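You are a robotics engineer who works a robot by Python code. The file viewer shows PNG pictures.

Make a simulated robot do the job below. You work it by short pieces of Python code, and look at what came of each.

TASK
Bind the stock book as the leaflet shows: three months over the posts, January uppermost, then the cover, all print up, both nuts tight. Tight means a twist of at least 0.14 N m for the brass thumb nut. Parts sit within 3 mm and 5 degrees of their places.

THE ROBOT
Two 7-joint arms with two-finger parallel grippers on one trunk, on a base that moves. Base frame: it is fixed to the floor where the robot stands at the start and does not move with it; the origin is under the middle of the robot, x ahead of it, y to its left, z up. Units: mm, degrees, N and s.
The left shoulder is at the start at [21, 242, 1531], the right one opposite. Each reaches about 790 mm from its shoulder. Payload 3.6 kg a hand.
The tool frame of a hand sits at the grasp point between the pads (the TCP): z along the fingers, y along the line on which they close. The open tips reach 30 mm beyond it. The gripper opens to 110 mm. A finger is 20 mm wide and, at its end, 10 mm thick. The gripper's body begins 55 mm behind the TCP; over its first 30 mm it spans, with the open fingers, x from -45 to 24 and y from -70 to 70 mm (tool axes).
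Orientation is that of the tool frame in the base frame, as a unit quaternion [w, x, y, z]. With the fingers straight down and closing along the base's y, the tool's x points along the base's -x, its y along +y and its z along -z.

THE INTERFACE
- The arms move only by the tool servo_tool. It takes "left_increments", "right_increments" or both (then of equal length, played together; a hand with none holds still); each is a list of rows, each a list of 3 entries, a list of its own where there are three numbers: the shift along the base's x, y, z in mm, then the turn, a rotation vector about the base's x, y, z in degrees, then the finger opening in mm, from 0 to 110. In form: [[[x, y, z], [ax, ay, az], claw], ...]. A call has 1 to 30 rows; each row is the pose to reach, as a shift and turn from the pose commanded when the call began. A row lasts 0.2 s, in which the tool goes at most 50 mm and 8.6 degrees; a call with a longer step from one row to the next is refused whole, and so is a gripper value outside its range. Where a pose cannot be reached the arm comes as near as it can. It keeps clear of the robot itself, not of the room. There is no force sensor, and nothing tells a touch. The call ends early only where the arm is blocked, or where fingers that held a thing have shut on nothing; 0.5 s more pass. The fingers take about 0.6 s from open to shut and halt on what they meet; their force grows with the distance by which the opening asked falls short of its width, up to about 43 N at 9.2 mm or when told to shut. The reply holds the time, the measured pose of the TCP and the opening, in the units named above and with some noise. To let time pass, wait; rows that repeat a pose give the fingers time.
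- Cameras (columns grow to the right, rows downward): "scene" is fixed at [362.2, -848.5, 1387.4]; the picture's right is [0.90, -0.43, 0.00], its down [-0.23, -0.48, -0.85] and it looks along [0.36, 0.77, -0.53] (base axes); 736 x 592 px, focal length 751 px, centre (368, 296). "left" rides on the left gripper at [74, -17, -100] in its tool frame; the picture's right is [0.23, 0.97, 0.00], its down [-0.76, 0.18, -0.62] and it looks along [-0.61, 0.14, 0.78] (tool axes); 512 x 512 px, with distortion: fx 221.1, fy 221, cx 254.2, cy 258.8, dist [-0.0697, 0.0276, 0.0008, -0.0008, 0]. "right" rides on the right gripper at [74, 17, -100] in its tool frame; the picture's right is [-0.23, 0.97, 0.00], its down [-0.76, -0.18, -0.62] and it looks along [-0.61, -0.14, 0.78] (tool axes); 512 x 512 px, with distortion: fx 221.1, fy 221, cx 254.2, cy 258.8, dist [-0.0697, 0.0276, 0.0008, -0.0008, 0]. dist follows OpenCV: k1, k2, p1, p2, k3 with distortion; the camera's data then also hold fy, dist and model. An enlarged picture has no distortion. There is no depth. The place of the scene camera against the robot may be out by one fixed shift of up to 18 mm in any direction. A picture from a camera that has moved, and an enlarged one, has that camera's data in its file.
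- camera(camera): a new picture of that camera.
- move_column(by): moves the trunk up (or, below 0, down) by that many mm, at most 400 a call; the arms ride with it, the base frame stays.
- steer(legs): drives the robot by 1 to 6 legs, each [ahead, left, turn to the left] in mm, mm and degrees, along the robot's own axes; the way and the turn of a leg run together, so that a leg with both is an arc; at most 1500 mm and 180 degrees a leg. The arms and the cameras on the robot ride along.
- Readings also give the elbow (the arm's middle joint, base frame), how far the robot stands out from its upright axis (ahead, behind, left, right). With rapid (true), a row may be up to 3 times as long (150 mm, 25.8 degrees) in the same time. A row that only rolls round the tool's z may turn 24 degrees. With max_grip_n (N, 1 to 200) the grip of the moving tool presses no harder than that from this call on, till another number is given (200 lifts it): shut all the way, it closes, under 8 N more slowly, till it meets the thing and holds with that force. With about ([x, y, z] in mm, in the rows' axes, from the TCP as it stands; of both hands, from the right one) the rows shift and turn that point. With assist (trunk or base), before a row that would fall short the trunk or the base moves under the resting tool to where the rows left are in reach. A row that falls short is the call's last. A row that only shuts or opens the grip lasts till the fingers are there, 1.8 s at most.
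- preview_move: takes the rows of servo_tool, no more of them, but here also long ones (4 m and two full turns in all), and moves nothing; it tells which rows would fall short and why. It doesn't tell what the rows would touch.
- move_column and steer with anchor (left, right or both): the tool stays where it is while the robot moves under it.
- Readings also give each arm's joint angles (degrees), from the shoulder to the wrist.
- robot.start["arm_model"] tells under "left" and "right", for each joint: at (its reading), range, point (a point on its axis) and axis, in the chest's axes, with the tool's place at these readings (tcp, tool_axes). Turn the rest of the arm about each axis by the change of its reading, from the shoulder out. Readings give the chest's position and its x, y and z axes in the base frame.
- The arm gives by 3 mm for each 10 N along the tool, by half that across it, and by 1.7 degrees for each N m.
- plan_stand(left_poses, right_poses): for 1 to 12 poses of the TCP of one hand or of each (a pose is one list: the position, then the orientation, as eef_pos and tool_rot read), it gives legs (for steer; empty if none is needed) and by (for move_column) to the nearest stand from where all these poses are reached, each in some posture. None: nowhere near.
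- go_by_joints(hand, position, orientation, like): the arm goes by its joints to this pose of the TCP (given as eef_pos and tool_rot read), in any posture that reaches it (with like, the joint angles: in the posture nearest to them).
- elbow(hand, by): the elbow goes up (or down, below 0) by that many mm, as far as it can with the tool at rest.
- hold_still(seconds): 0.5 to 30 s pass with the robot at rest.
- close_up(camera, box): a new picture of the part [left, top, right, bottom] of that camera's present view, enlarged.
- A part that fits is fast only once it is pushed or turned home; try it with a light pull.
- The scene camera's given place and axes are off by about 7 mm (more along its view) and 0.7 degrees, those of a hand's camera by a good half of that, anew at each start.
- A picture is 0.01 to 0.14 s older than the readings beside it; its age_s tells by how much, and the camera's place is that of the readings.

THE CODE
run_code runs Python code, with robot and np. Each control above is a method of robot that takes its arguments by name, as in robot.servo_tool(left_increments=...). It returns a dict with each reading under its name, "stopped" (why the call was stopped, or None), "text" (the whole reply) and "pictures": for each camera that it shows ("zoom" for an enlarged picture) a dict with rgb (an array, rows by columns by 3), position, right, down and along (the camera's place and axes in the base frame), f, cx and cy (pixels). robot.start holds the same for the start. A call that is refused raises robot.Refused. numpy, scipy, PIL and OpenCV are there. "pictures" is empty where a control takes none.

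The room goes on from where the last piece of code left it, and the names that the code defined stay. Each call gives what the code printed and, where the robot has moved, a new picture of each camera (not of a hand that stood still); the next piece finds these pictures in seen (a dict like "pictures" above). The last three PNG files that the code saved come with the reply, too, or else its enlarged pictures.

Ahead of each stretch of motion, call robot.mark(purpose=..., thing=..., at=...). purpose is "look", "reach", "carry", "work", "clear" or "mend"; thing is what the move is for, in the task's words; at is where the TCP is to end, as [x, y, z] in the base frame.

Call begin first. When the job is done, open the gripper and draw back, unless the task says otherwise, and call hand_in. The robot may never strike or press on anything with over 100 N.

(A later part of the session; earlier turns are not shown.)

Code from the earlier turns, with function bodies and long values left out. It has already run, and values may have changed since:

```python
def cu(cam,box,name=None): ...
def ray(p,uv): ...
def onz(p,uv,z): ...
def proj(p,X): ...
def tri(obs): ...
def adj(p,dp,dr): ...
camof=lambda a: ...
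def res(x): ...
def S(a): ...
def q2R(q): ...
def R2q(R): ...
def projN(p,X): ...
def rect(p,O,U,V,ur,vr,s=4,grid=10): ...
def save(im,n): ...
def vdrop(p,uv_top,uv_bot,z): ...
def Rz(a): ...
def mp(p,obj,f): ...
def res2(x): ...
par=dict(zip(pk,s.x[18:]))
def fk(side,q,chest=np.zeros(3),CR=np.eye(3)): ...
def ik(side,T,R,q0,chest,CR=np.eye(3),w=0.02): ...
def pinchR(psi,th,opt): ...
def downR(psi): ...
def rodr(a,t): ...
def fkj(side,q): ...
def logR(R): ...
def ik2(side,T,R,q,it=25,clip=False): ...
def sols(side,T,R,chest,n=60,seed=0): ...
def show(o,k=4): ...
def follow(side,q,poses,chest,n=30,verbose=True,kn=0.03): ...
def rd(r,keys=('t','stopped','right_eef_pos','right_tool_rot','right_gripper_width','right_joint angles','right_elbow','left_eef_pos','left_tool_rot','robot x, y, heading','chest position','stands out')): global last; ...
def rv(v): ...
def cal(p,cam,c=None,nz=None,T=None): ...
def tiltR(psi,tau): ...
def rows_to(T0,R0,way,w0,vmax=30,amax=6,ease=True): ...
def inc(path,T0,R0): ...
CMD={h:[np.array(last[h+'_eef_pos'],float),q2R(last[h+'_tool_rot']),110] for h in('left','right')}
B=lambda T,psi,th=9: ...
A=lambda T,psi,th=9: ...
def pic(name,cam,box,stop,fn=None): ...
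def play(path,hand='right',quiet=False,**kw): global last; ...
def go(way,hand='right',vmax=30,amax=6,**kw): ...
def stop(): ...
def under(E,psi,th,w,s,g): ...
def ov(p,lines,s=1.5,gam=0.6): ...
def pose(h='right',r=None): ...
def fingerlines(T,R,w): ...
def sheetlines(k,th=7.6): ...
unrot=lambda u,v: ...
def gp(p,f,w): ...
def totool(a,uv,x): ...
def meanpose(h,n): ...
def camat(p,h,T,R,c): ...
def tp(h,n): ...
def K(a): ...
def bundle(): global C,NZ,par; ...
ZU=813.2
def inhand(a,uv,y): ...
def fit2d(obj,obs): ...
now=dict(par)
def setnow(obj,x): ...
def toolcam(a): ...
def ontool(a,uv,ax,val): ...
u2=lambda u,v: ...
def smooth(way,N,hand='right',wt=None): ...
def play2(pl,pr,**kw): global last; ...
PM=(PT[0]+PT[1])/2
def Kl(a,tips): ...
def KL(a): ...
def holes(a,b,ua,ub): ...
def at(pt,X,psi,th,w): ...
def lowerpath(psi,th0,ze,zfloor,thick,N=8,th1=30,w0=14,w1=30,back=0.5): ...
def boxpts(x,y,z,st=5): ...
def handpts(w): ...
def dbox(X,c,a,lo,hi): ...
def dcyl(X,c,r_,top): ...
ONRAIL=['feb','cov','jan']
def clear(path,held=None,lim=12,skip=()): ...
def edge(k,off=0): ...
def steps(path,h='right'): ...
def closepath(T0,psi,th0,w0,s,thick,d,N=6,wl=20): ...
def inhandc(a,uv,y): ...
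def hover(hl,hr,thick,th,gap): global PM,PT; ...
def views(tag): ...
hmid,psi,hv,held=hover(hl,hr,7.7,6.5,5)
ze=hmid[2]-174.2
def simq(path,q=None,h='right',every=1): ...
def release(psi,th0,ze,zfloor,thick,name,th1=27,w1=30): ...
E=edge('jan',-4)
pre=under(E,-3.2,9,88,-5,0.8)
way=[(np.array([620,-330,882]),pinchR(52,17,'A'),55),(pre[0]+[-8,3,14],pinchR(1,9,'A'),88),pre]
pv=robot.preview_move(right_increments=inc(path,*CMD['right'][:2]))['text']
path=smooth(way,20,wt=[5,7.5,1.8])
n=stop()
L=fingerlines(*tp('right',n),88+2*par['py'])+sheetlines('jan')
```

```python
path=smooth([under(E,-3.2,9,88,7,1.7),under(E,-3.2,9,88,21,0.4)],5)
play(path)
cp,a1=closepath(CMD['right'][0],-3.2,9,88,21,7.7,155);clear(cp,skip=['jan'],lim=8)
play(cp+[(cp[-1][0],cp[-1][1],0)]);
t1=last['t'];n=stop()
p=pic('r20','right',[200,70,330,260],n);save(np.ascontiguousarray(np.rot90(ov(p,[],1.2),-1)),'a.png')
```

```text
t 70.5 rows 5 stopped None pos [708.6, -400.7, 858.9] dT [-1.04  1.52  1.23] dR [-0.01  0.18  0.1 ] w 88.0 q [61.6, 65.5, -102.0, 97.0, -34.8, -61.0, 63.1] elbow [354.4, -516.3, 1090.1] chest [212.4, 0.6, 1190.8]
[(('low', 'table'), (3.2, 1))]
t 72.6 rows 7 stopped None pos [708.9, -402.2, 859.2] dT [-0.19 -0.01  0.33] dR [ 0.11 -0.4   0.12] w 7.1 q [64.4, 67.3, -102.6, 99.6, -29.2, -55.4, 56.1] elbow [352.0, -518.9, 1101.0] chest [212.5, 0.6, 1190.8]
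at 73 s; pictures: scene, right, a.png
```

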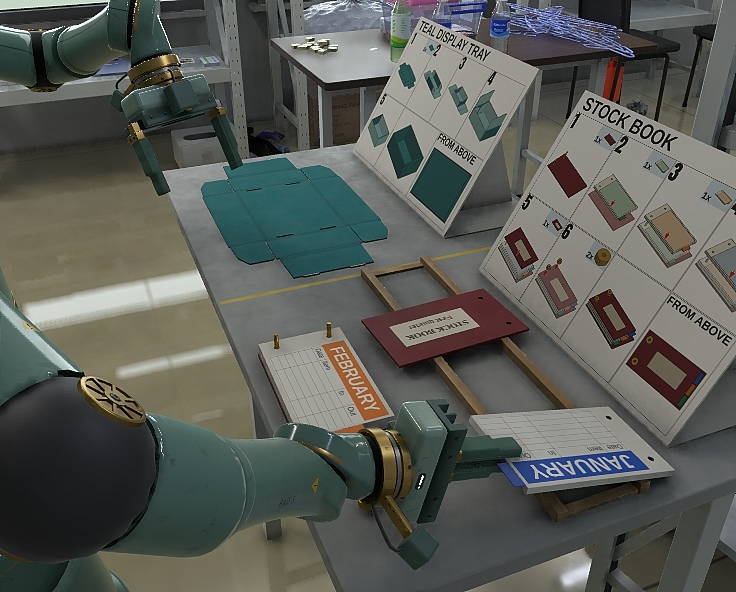

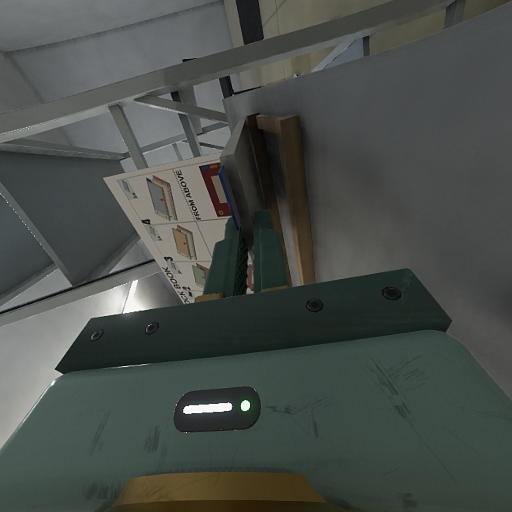

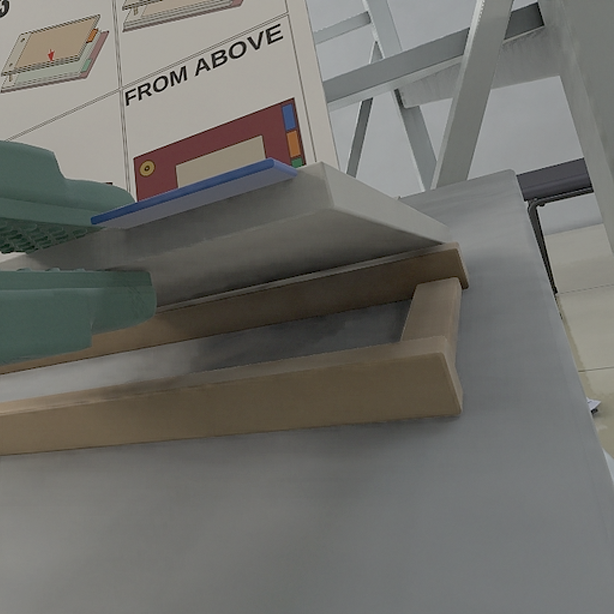

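```python
ONRAIL.remove('jan')
robot.mark(purpose='carry',thing='January',at=[623,-272,862])
T0=CMD['right'][0]
play(smooth([(T0+[-10,0,26],pinchR(-3.2,7,'A'),0)],5));n=stop()
p=pic('r21','right',[200,70,330,260],n);save(np.ascontiguousarray(np.rot90(ov(p,[],1.2),-1)),'a.png')
pic('h29','scene',[460,350,700,500],n,'b.png');pic('l14','left',[190,230,290,310],n,'c.png')
```

```text
t 74.3 rows 5 stopped None pos [698.6, -402.3, 886.0] dT [-0.49 -0.11  1.13] dR [ 0.15 -0.01 -0.02] w 7.3 q [61.5, 69.3, -100.2, 102.6, -34.7, -62.5, 61.6] elbow [337.7, -523.2, 1104.2] chest [212.7, 0.4, 1190.7]
at 74 s; pictures: scene, right, a.png, b.png, c.png
```

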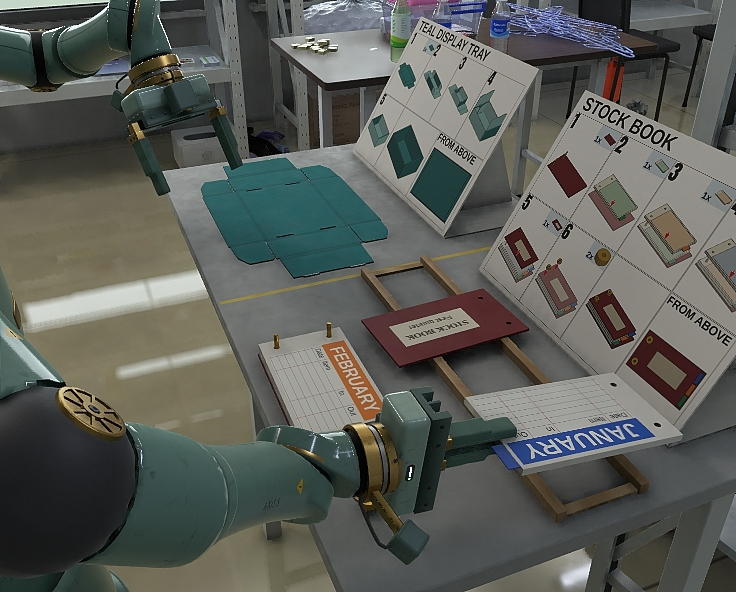

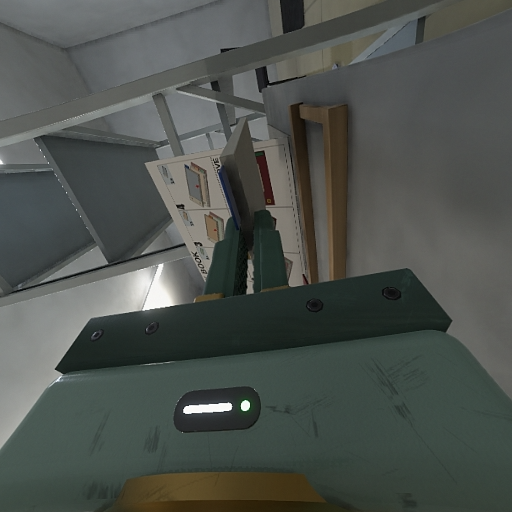

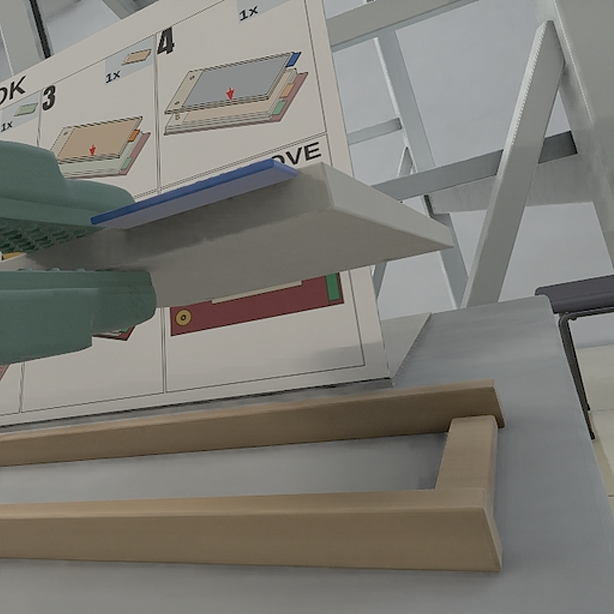

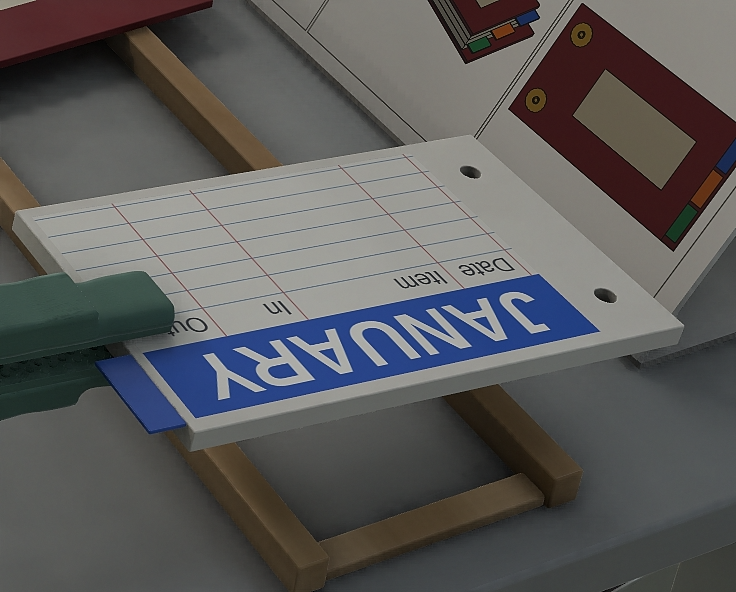

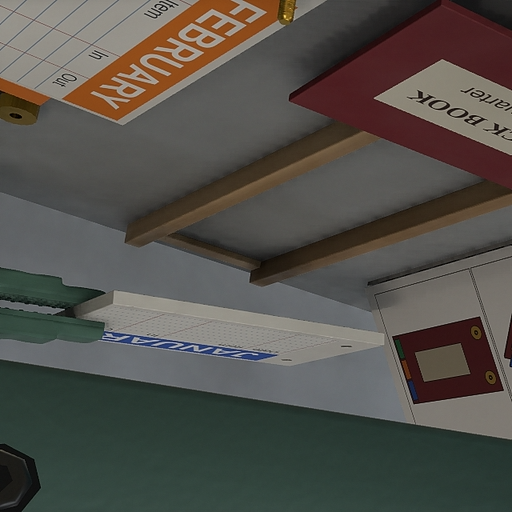

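```python
T,R,_=CMD['right']
hl,hr=[R.T@(tri([(K('h29'),a),(KL('l14'),b)])[0]-T) for a,b in[((470.5,172),(346.5,346)),((605,295.5),(286.5,359.5))]];print(hl,hr)
hmid,psi,hv,held=hover(hl,hr,7.7,6.5,5);print(psi,hv[0])
way=[(np.array([655,-330,885]),pinchR(42,6.5,'A'),0),(hv[0]+[3,-4,9],pinchR(psi-4,6.3,'A'),0),hv]
path=smooth(way,19,wt=[8,7.5,2]);print(steps(path));clear(path,held);simq(path,every=6)
CR=np.array(last['chest axes']).T;CH=np.array(last['chest position'])
for q0 in([10,50,-30,102,-40,-25,20],[30,62,-60,102,-45,-45,45]):
    q,e,P=ik2('right',CR.T@(T-CH),CR.T@R,q0);print('low elbow',CR@P[3]+CH);simq(path,q,every=6)
```

```text
[-38.11  -4.32 186.11] [ 32.05  -4.25 186.06]
85.78155794189315 [ 622.62 -274.85  868.07]
(np.float64(12.3), np.float64(8.0))
[(('held', 'tr'), (4.7, 19)), (('held', 'tl'), (4.7, 19)), (('body', 'nA'), (10.2, 19)), (('body', 'nB'), (10.6, 19))]
0 [  62.   70. -101.  102.  -37.  -61.   62.] 0.2 [ 338. -523. 1102.]
6 [  66.   73. -107.   98.  -88.  -45.   94.] 0.0 [ 326. -532. 1118.]
12 [  78.   62. -120.   78. -136.  -72.  147.] 0.0 [ 385. -505. 1117.]
18 [  78.   55. -121.   68. -138.  -87.  156.] 0.0 [ 415. -481. 1104.]
low elbow [ 248.63 -483.28  989.84]
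0 [  5.  53. -22. 102. -46. -30.  23.] 0.2 [ 247. -485.  991.]
6 [ -3.  37.   4.  98. -72.  32.   1.] 0.1 [ 213. -430.  938.]
12 [ 17.  45. -14.  78. -71.  83. -32.] 0.0 [ 294. -457.  969.]
18 [ 27.  44. -25.  68. -76.  99. -44.] 0.0 [ 333. -449.  977.]
low elbow [ 295.53 -517.64 1054.92]
0 [ 28.  67. -58. 102. -44. -48.  48.] 0.2 [ 294. -519. 1057.]
6 [  32.   73.  -65.   98. -104.  -33.   96.] 0.0 [ 291. -531. 1084.]
12 [  56.   65.  -87.   78. -156.  -69.  158.] 0.0 [ 352. -511. 1082.]
18 [  60.   58.  -89.   68. -158.  -85.  167.] 0.0 [ 382. -489. 1068.]
at 74 s; pictures: none, as the robot has not moved
```

```python
robot.mark(purpose='carry',thing='January',at=(hv[0]-[0,0,8]).round(1).tolist())
r=robot.elbow(hand='right',by=-112);rd(r,('t','stopped','right_eef_pos','right_gripper_width','right_joint angles','right_elbow'));print(np.array(r['right_eef_pos'])-CMD['right'][0],np.degrees(logR(q2R(r['right_tool_rot'])@CMD['right'][1].T)))
simq(path,every=3)
pv=robot.preview_move(right_increments=inc(path,*CMD['right'][:2]))['text'];print(pv)
p=cu('right',[200,70,330,260]);save(np.ascontiguousarray(np.rot90(ov(p,[],1.2),-1)),'a.png')
```

```text
t 76.2
stopped None
right_eef_pos [698.1, -402.7, 886.0]
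right_gripper_width 7.3
right_joint angles [5.8, 54.0, -23.6, 102.5, -43.9, -32.5, 23.5]
right_elbow [250.7, -486.0, 995.0]
[-0.99 -0.51  1.13] [ 0.03 -0.12 -0.02]
0 [  5.  54. -24. 102. -46. -31.  25.] 0.3 [ 249. -487.  995.]
3 [  1.  53. -17. 102. -71. -14.  38.] 0.0 [ 233. -487.  994.]
6 [  16.   69.  -44.   98. -119.  -26.  102.] 0.1 [ 270. -524. 1060.]
9 [  37.   70.  -67.   90. -148.  -44.  140.] 0.1 [ 304. -526. 1079.]
12 [  49.   64.  -75.   78. -162.  -69.  163.] 0.3 [ 342. -509. 1069.]
15 [  55.   59.  -82.   71. -162.  -82.  169.] 0.3 [ 369. -494. 1065.]
18 [  56.   57.  -83.   68. -162.  -86.  170.] 0.2 [ 376. -488. 1060.]
every row is in reach
at 76 s; pictures: scene, a.png
```

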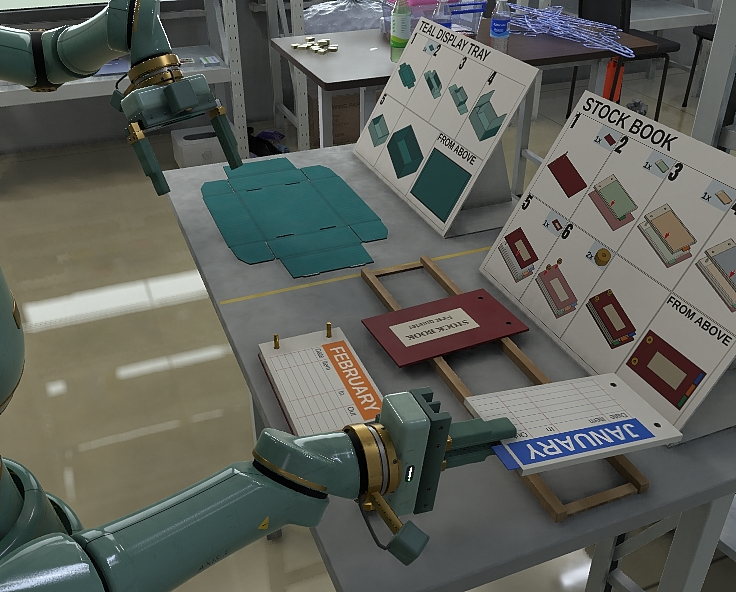

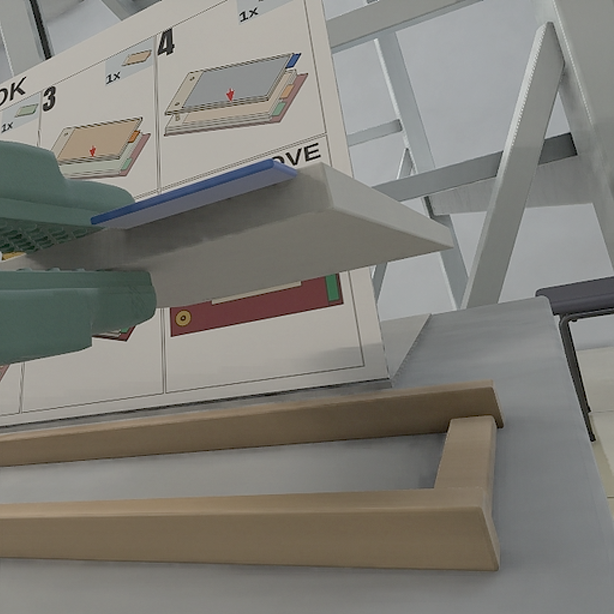

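```python
way=[(np.array([682,-375,905]),pinchR(14,11,'A'),0),(np.array([650,-322,898]),pinchR(48,9,'A'),0),(hv[0]+[3,-4,10],pinchR(psi-4,6.6,'A'),0),hv]
wt=[3,5.8,5.8,2]
simq(smooth(way,76,wt=wt),every=8)
path=smooth(way,19,wt=wt);print(steps(path));clear(path,held);q=simq(path,every=6)
pv=robot.preview_move(right_increments=inc(path,*CMD['right'][:2]))['text'];print(pv)
if pv.startswith('every') and q[5]>0:
    play(path);n=stop();views('J1')
```

```text
0 [  6.  54. -24. 102. -44. -32.  24.] 0.0 [ 251. -486.  994.]
8 [  6.  58. -24. 104. -43. -28.  23.] 0.0 [ 250. -499. 1011.]
16 [  4.  63. -24. 106. -47. -19.  25.] 0.1 [ 247. -514. 1034.]
24 [ -3.  54.  -8. 105. -66.   7.  22.] 0.0 [ 224. -491. 1000.]
32 [ -2.  48.  -1. 100. -65.  32.   1.] 0.3 [ 223. -471.  975.]
40 [  4.  48.  -5.  93. -63.  52. -13.] 0.2 [ 243. -471.  975.]
48 [ 14.  48. -14.  84. -65.  72. -26.] 0.2 [ 279. -470.  980.]
56 [ 23.  47. -23.  75. -69.  88. -37.] 0.1 [ 313. -463.  982.]
64 [ 27.  46. -27.  71. -72.  95. -42.] 0.0 [ 328. -457.  983.]
72 [ 28.  46. -29.  68. -73.  98. -44.] 0.0 [ 334. -454.  983.]
75 [ 28.  46. -29.  68. -73.  98. -44.] 0.3 [ 335. -454.  983.]
(np.float64(13.2), np.float64(8.2))
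[(('held', 'tl'), (4.7, 19)), (('held', 'tr'), (4.7, 19)), (('body', 'nA'), (10.2, 19)), (('body', 'nB'), (10.6, 19))]
0 [  6.  55. -24. 103. -44. -31.  23.] 0.1 [ 250. -490.  999.]
6 [ -3.  47.  -1. 103. -75.  21.  17.] 0.0 [ 217. -469.  974.]
12 [ 17.  47. -15.  80. -69.  81. -30.] 0.0 [ 292. -463.  976.]
18 [ 28.  45. -27.  68. -75.  99. -44.] 0.0 [ 334. -451.  979.]
every row is in reach
t 80.5 rows 19 stopped None pos [622.1, -274.2, 867.9] dT [-0.52  0.65 -0.17] dR [-0.08 -0.17 -0.24] w 7.4 q [27.8, 45.9, -28.3, 69.4, -72.6, 97.0, -43.8] elbow [331.4, -456.5, 984.0] chest [212.5, 0.5, 1191.0]
at 80 s; pictures: scene, right, a.png, b.png, c.png
```

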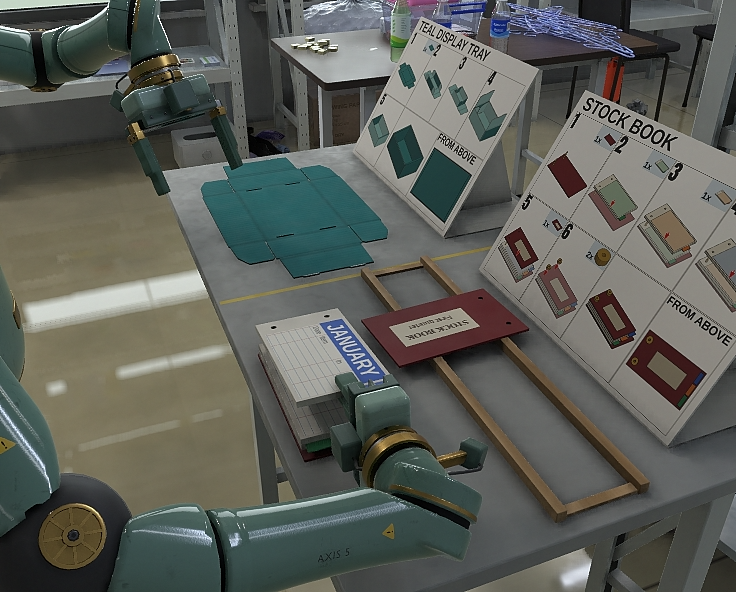

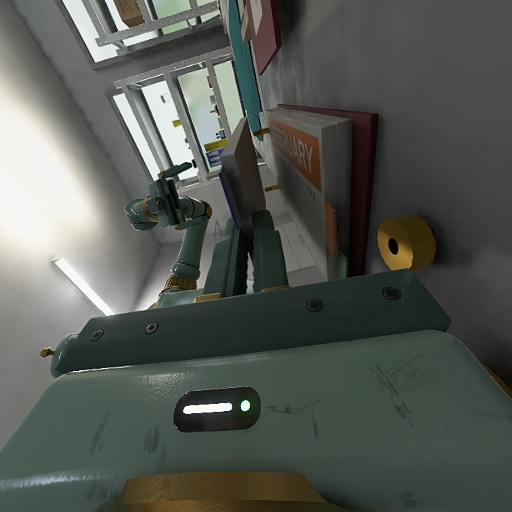

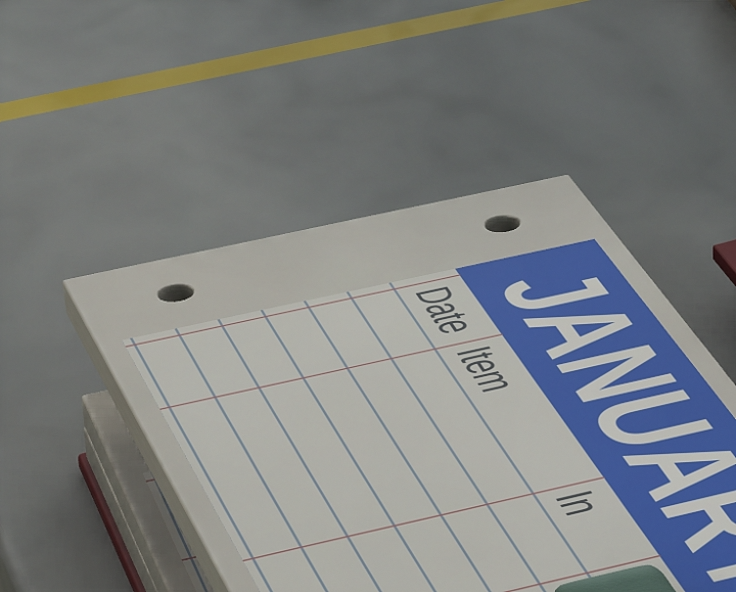

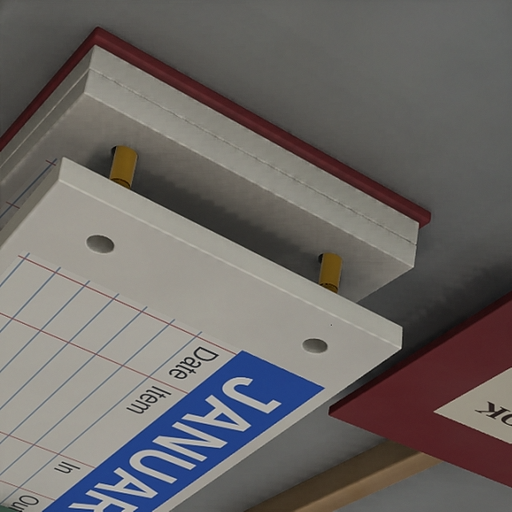

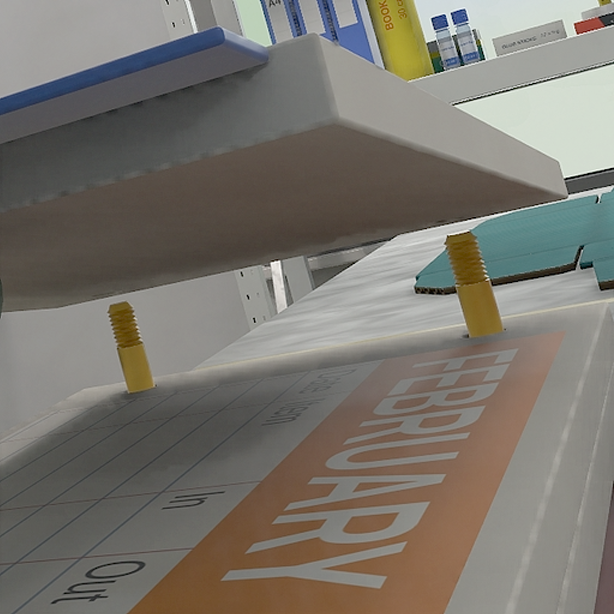

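```python
H=holes('hJ1','lJ1',[(175.5,293),(502.5,223.5)],[(100,243.5),(315,345.5)])
T,R,_=CMD['right'];hl,hr=[R.T@(h-T) for h in H];print(hl,hr)
hmid,psi,hv,held=hover(hl,hr,7.7,6.5,5);print(psi)
way=[at(hmid,PM+[0,0,3.85+1],psi,6.6,0),at(hmid,PM+[0,0,3.85-5],psi,7.4,0),at(hmid,PM+[0,0,3.85-15],psi,9.8,0)]
ins=smooth(way,6,wt=[5,6,10]);clear(ins);ze=hmid[2]-174.2
if np.abs((H[0]+H[1])/2-PM)[:2].max()<3:
    play(ins);n=stop();views('J2')
```

```text
hole top - post tip [-2.02 -0.09 11.2 ] [0.1, 0.1]
hole top - post tip [-1.82 -0.04 11.45] [0.2, 0.2]
spacing 70.27456242755706 yaw 85.79365396337664 posts 85.73902123769729
[-40.08  -2.75 185.6 ] [ 30.2   -3.   185.59]
85.74976546572927
[(('body', 'nA'), (5.5, 4)), (('body', 'nB'), (7.3, 4))]
t 82.1 rows 6 stopped None pos [625.2, -272.9, 861.5] dT [ 0.61 -0.12  1.51] dR [ 0.3  -0.22 -0.12] w 7.2 q [28.7, 45.9, -29.4, 69.5, -74.4, 95.3, -42.3] elbow [335.6, -452.6, 983.9] chest [212.6, 0.6, 1191.0]
at 82 s; pictures: scene, right, a.png, b.png, c.png
```

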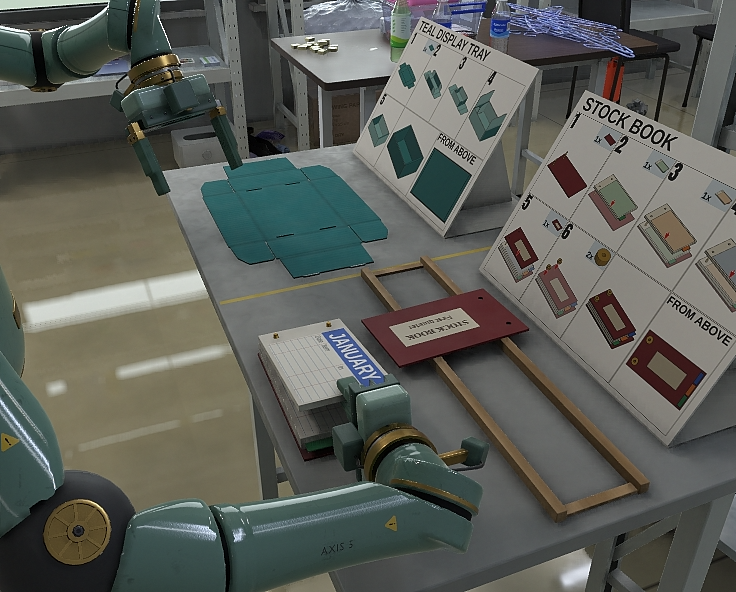

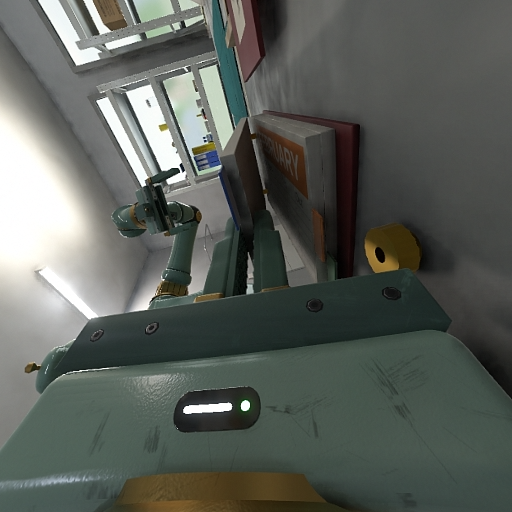

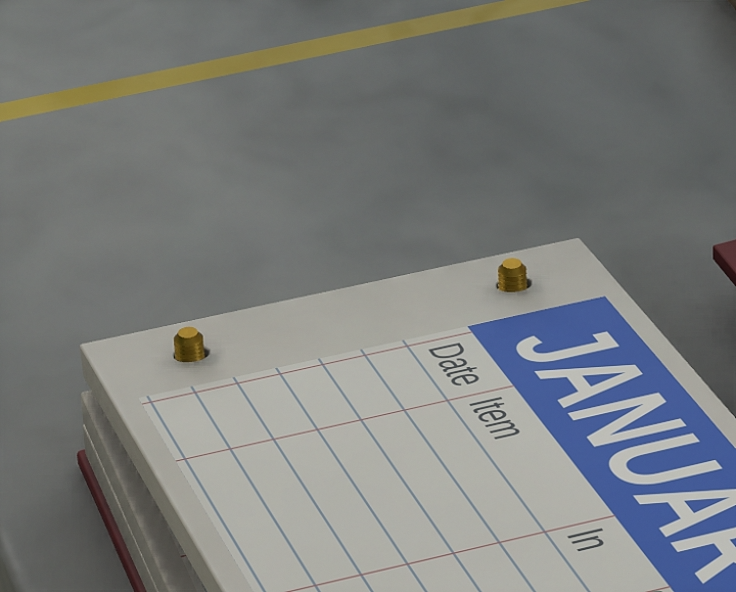

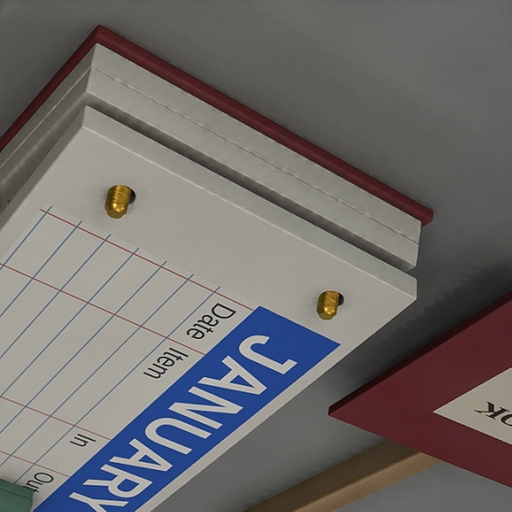

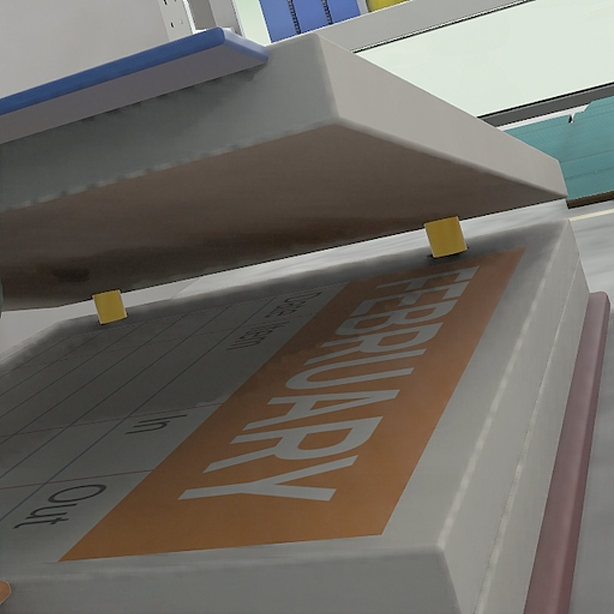

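```python
release(psi,9.8,ze,818.1,7.7,'January',th1=42,w1=36);n=stop();STACK=825.8
pic('h30','scene',[245,290,365,386],n,'a.png');pic('l15','left',[165,165,285,285],n,'b.png')
```

```text
body corner z [np.float64(818.3), np.float64(826.8), np.float64(836.0), np.float64(845.0), np.float64(852.3), np.float64(855.4)] edge [ 625.33 -262.86  850.66] [ 625.29 -263.35  839.28]
every row is in reach
t 83.9 rows 7 stopped None pos [626.2, -261.5, 859.9] dT [ 0.7  -1.    0.41] dR [ 0.2   0.01 -0.01] w 33.7 q [35.3, 55.0, -38.2, 91.6, -97.3, 79.6, -7.8] elbow [343.0, -487.6, 1026.0] chest [212.5, 0.5, 1191.0]
[(('low', 'book'), (1.4, 3))]
t 85.9 rows 8 stopped None pos [622.7, -298.3, 873.8] dT [-0.   -0.08  0.31] dR [ 0.2  -0.1  -0.06] w 33.7 q [35.1, 59.4, -36.6, 89.9, -93.7, 82.8, -13.0] elbow [331.1, -500.3, 1042.8] chest [212.5, 0.5, 1191.0]
at 86 s; pictures: scene, right, a.png, b.png
```

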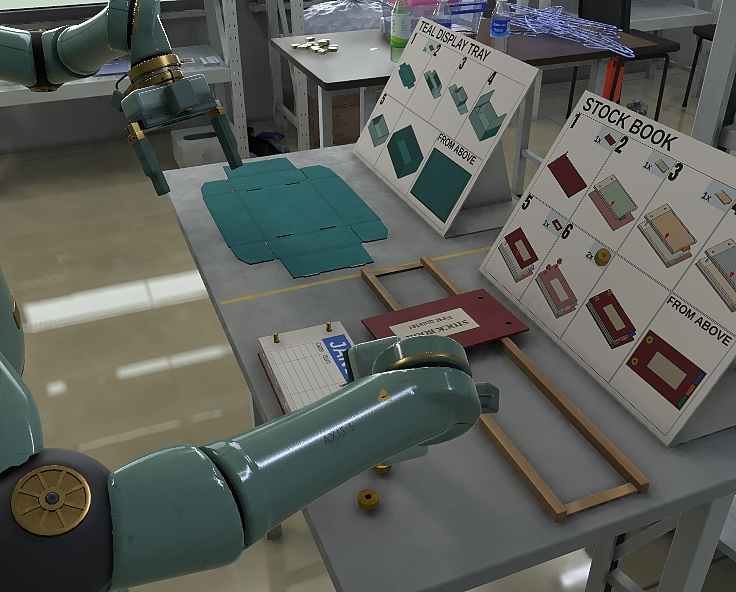

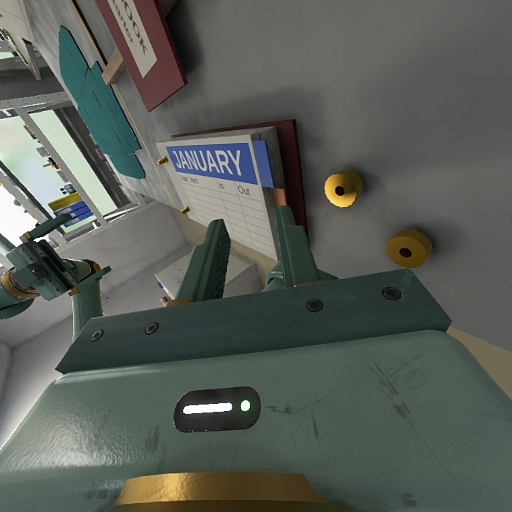

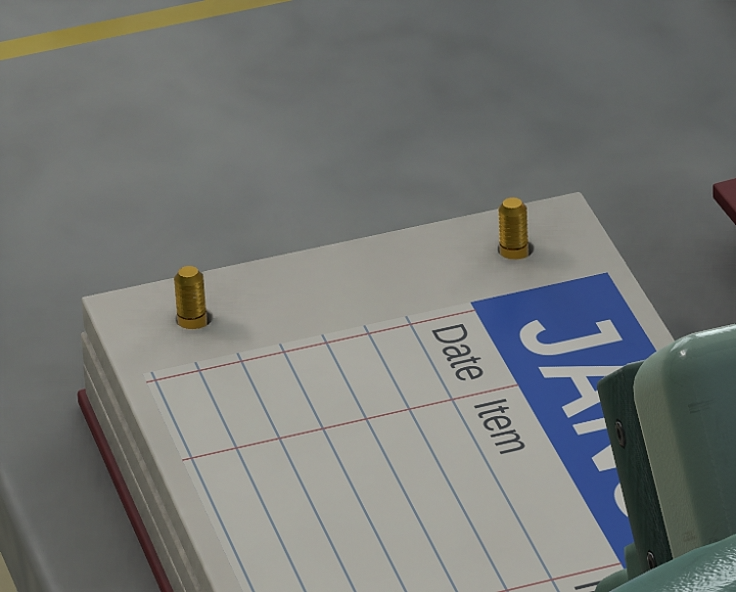

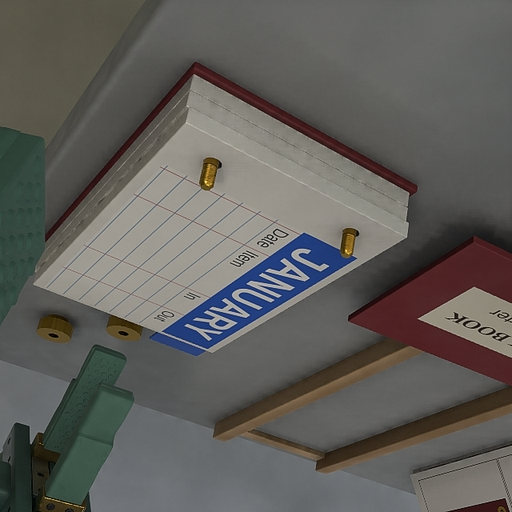

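```python
setnow('base',fit2d('base',[('h30','tl',(188.5,271.5)),('h30','tr',(512,202.5))]))
print('cover corner',proj(KL('l15'),mp(now,'cov','nl')),proj(KL('l15'),mp(now,'cov','nr')),mp(now,'cov','nl'))
GA=44;ca,sa=np.cos(np.radians(GA)),np.sin(np.radians(GA))
Q=np.array([[ca,0,sa],[0,1,0],[-sa,0,ca]]);SC=16.0
cornerV=np.array([0,0,30-SC]);tipz=30-10*sa
c0=cornerV+6*Q[:,0];t0v=c0+Q[:,2]*((tipz-c0[2])/ca-30)
def v2r(p): return (p[0]+p[1]@t0v,p[1]@Q,p[2])
def r2v(p): V=p[1]@Q.T;return [p[0]-V@t0v,V,p[2]]
print('corner in tool',Q.T@(cornerV-t0v))
E=mp(now,'cov','nl');E[2]=ZU;yc=now['cov_a'];TH=12.4;W=92
gr=v2r(under(E,yc,TH,W,SC,0.4));mid=(gr[0]-gr[1][:,2]*14+[0,0,-1.2],gr[1],W);pre=(gr[0]-gr[1][:,2]*27+[0,0,-0.3],gr[1],W);print(gr[0],pre[0])
T0,R0,w0=CMD['right']
way=[(np.array([640,-262,900]),pinchR(62,26,'A'),50),(np.array([680,-150,914]),pinchR(0,12,'A'),80),(pre[0]+[-6,2,44],pre[1],W),(pre[0]+[-2,2,14],pre[1],W),pre]
wt=[4.6,9.5,7,2,1.5]
path=smooth(way,29,wt=wt);print(steps(path));clear(path+[mid,gr]);simq(path,every=4)
print(robot.preview_move(right_increments=inc(path+[gr],*CMD['right'][:2]))['text'])
```

```text
base [633.4  -89.27  85.8 ] was [638.69 -74.45  84.97] res [-0.  0.  0. -0.]
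cover corner [471.25 241.67] [347.6  320.51] [723.16 -74.8  816.63]
corner in tool [-6.    0.   11.62]
[720.72 -71.03 860.43] [701.79 -52.24 864.3 ]
(np.float64(21.6), np.float64(9.5))
[(('low', 'table'), (-0.1, 31)), (('low', 'cov'), (0.8, 31)), (('low', 'book'), (3.6, 31)), (('low', 'board'), (3.7, 31))]
0 [ 35.  59. -36.  90. -93.  82. -13.] 0.0 [ 330. -500. 1042.]
4 [ 25.  58. -27.  94. -85.  70.  -4.] 0.0 [ 308. -500. 1029.]
8 [ 13.  55. -20. 107. -89.  41.  24.] 0.1 [ 274. -492. 1005.]
12 [   3.   22.   -9.  120. -162.   42.   72.] 3.4 [ 232. -354.  896.]
16 [  -0.  -21.    9.  116. -162.   28.   29.] 97.7 [ 217. -134.  894.]
20 [ 22. -21. -34.  76. -59. -96.   9.] 5.5 [ 325. -114.  917.]
24 [  29.  -21.  -37.   63.  -51. -105.   23.] 0.5 [ 353. -113.  930.]
28 [  29.  -21.  -37.   59.  -51. -105.   25.] 0.0 [ 356. -113.  931.]
right hand would fall short: row 14, 15, 16, 17, 18, 19, 20, 21, 22, 23, 24, 25, 26, 27, 28, 29, 30 (row 14: joint 5 at its end (1 is at the shoulder); short by 8.0 mm and 4.0 degrees; another posture of the arm reaches the last pose; with assist the robot looks for a place from which the rows are in reach)
at 86 s; pictures: scene
```

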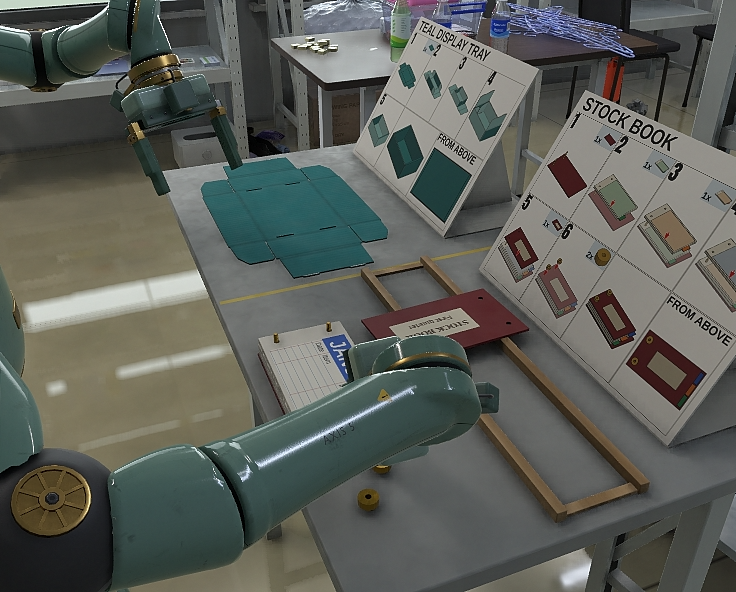

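```python
way=[(np.array([632,-272,892]),pinchR(70,16,'A'),44),(np.array([680,-160,905]),pinchR(12,6,'A'),70),(pre[0]+[-6,2,44],pre[1],W),(pre[0]+[-2,2,14],pre[1],W),pre]
wt=[4.6,8.8,8.6,1.6,1.2]
path=smooth(way,30,wt=wt);print(steps(path));clear(path);simq(path,every=3)
pv=robot.preview_move(right_increments=inc(path[1:]+[gr],*CMD['right'][:2]))['text'];print(pv)
```

```text
(np.float64(19.1), np.float64(9.7))
[(('low', 'table'), (3.8, 30)), (('low', 'book'), (5.3, 26)), (('low', 'board'), (7.9, 30)), (('low', 'cov'), (9.4, 30))]
0 [ 35.  59. -36.  89. -93.  83. -14.] 0.1 [ 331. -500. 1041.]
3 [ 29.  57. -30.  87. -83.  80. -18.] 0.0 [ 319. -496. 1028.]
6 [ 19.  53. -22.  88. -72.  72. -19.] 0.0 [ 296. -485. 1002.]
9 [ 10.  49. -15.  99. -71.  49.  -4.] 0.0 [ 265. -472.  980.]
12 [   8.   45.  -25.  112. -126.   11.   69.] 0.0 [ 257. -453.  959.]
15 [  -1.  -11.   -1.  114. -162.   29.   47.] 0.3 [ 209. -181.  882.]
18 [   1.  -21.   10.  109. -162.    7.   14.] 189.7 [ 223. -134.  894.]
21 [ 21. -21. -33.  78. -62. -92.   7.] 4.5 [ 316. -114.  915.]
24 [  28.  -21.  -38.   68.  -51. -106.   18.] 1.0 [ 349. -113.  928.]
27 [  29.  -21.  -37.   60.  -51. -105.   24.] 0.3 [ 355. -113.  931.]
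29 [  29.  -21.  -37.   59.  -51. -105.   25.] 0.0 [ 356. -113.  931.]
right hand would fall short: row 15, 16, 17, 18, 19, 20, 21, 22, 23, 24, 25, 26, 27, 28, 29, 30 (row 15: the arm would meet the robot's body; short by 6.0 mm and 3.0 degrees; another posture of the arm reaches the last pose; with assist the robot looks for a place from which the rows are in reach)
at 86 s; pictures: scene
```

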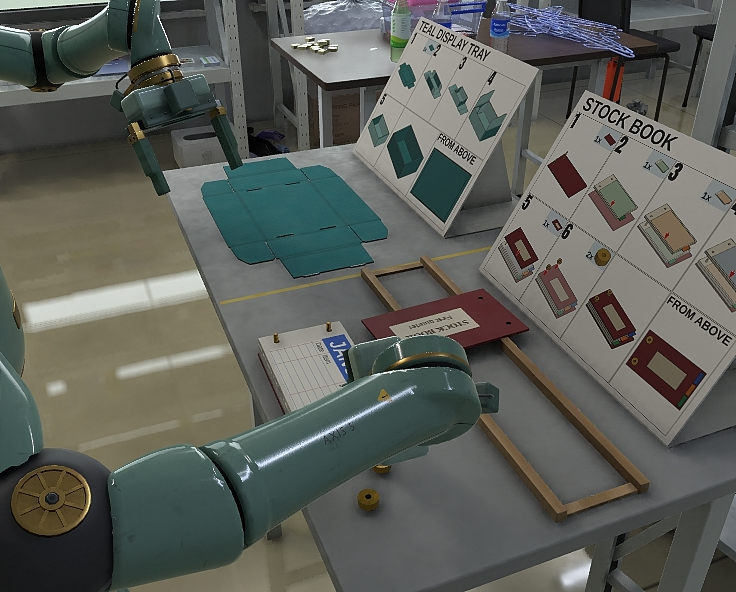

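```python
def simend(path,q=None,h='right'):
    q=np.array(last[h+'_joint angles']) if q is None else q;CR=np.array(last['chest axes']).T;CH=np.array(last['chest position']);Qs=[q];E_=0
    for T,R,w in path:
        q,e,P=ik2(h,CR.T@(T-CH),CR.T@R,q,clip=True);Qs.append(q);E_=max(E_,e)
    Qs=np.array(Qs);return np.round(q),round(E_,1),np.round(np.abs(np.diff(Qs,axis=0)).max()),np.round(Qs[:,4].min()),np.round(CR@P[3]+CH)
cands={}
for z,pt in[(886,4),(890,0),(895,-4)]:
    way=[(np.array([632,-280,884]),pinchR(70,14,'A'),34),(np.array([660,-215,z]),pinchR(28,pt,'A'),50),(np.array([690,-125,908]),pinchR(-8,4,'A'),76),(pre[0]+[-6,2,42],pre[1],W),(pre[0]+[-1,2,14],pre[1],W),pre]
    wt=[4.6,6.4,5.6,5.8,1.6,1.2]
    path=smooth(way,34,wt=wt);cands[(z,pt)]=(way,wt);print(z,pt,steps(path),simend(path));clear(path)
    print(robot.preview_move(right_increments=inc(path[2:30]+[pre,gr],*CMD['right'][:2]))['text'])
```

```text
886 4 (np.float64(20.2), np.float64(8.0)) (array([  29.,  -21.,  -37.,   59.,  -51., -105.,   25.]), np.float64(4.2), np.float64(24.0), np.float64(-94.0), array([ 356., -113.,  931.]))
[(('low', 'table'), (3.8, 34)), (('low', 'book'), (5.4, 34)), (('low', 'board'), (7.9, 34)), (('body', 'book'), (9.3, 15)), (('low', 'cov'), (9.4, 34))]
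every row is in reach
890 0 (np.float64(19.8), np.float64(8.0)) (array([  29.,  -21.,  -37.,   59.,  -51., -105.,   25.]), np.float64(4.6), np.float64(25.0), np.float64(-94.0), array([ 356., -113.,  931.]))
[(('low', 'table'), (3.8, 34)), (('low', 'book'), (5.4, 34)), (('low', 'board'), (7.9, 34)), (('body', 'book'), (8.8, 15)), (('low', 'cov'), (9.4, 34))]
every row is in reach
895 -4 (np.float64(19.6), np.float64(8.1)) (array([  29.,  -21.,  -37.,   59.,  -51., -105.,   25.]), np.float64(5.3), np.float64(21.0), np.float64(-94.0), array([ 356., -113.,  931.]))
[(('low', 'table'), (3.8, 34)), (('low', 'book'), (5.4, 34)), (('body', 'book'), (6.9, 15)), (('low', 'board'), (7.9, 34)), (('low', 'cov'), (9.4, 34))]
every row is in reach
at 86 s; pictures: scene
```

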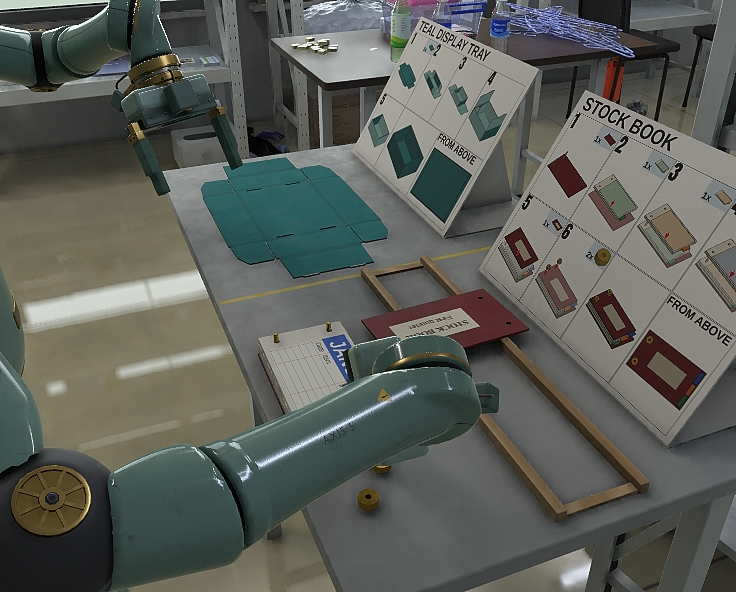

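```python
way=[(np.array([632,-280,886]),pinchR(70,14,'A'),34),(np.array([660,-215,895]),pinchR(28,0,'A'),50),(np.array([690,-125,910]),pinchR(-8,4,'A'),76),(pre[0]+[-2,6,40],pre[1],W)]
path=smooth(way,29,wt=[4.6,6.4,5.6,5.6]);print(steps(path),simend(path));clear(path)
pv=robot.preview_move(right_increments=inc(path+[gr],*CMD['right'][:2]))['text'];print(pv)
if pv.startswith('every') and steps(path)[1]<8.6:
    robot.mark(purpose='reach',thing='cover',at=gr[0].round(1).tolist())
    play(path);n=stop()
```

```text
(np.float64(19.6), np.float64(8.0)) (array([  29.,  -21.,  -38.,   67.,  -50., -107.,   19.]), np.float64(4.2), np.float64(24.0), np.float64(-94.0), array([ 354., -112.,  930.]))
[]
every row is in reach
t 93.5 rows 29 stopped None pos [698.9, -45.6, 904.9] dT [-0.89  0.64  0.6 ] dR [ 0.07 -0.11  0.08] w 91.6 q [38.1, -13.1, -54.8, 67.4, -20.5, -125.8, 32.4] elbow [397.2, -146.1, 937.7] chest [212.4, 0.8, 1191.3]
at 94 s; pictures: scene, right
```

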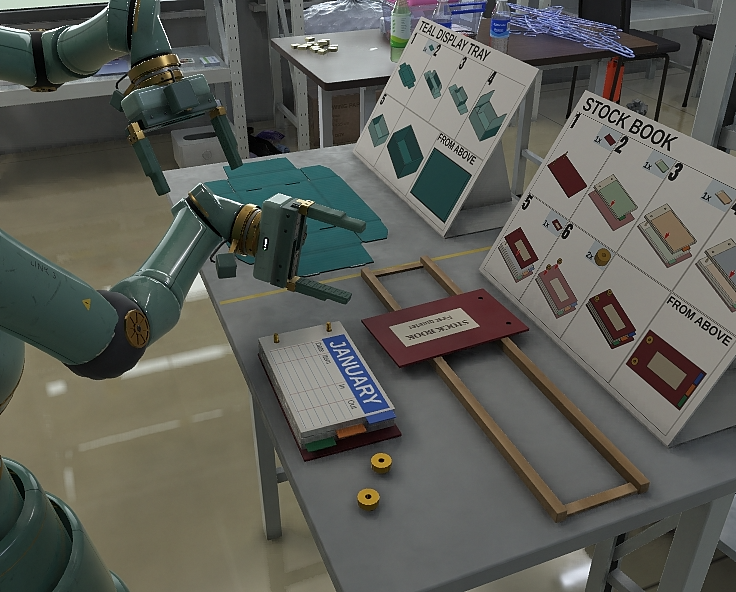

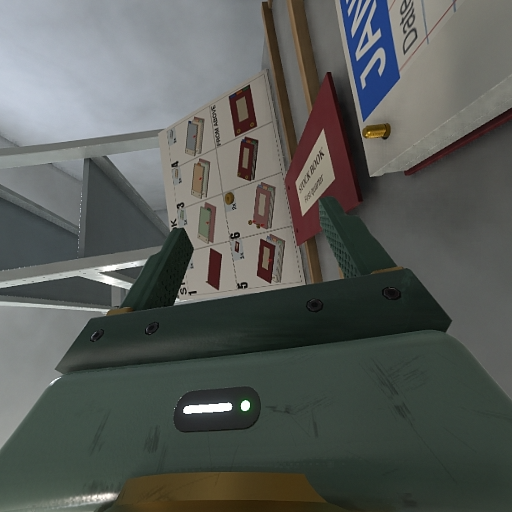

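```python
path=smooth([(pre[0]+[-1,3,14],pre[1],W),pre],5);clear(path);play(path);n=stop()
def sheetlines(k,th=7.6):
    c=np.array([mp(now,k,f) for f in['fl','nl','nr','fr','fl']]);return [(c,(255,0,0)),(c[:4]-[0,0,th],(255,0,255))]
pic('h31','scene',[300,280,400,360],n);pic('r22','right',[270,110,400,240],n)
L=fingerlines(*tp('right',n),W+2*par['py'])+sheetlines('cov',3.4)
save(ov(K('h31'),L,1),'a.png');save(np.ascontiguousarray(np.rot90(ov(K('r22'),L),-1)),'b.png');print(tp('right',n)[0]-CMD['right'][0])
```

```text
[(('low', 'table'), (3.8, 5)), (('low', 'book'), (5.4, 5)), (('low', 'board'), (7.9, 5)), (('low', 'cov'), (9.4, 5))]
t 94.8 rows 5 stopped None pos [702.0, -52.0, 865.2] dT [0.21 0.24 0.9 ] dR [-0.19 -0.13  0.  ] w 91.6 q [37.6, -13.4, -55.4, 59.3, -22.2, -121.4, 37.3] elbow [390.3, -145.6, 934.5] chest [212.5, 0.8, 1191.3]
[-0.24  0.08  0.41]
at 95 s; pictures: scene, right, a.png, b.png
```

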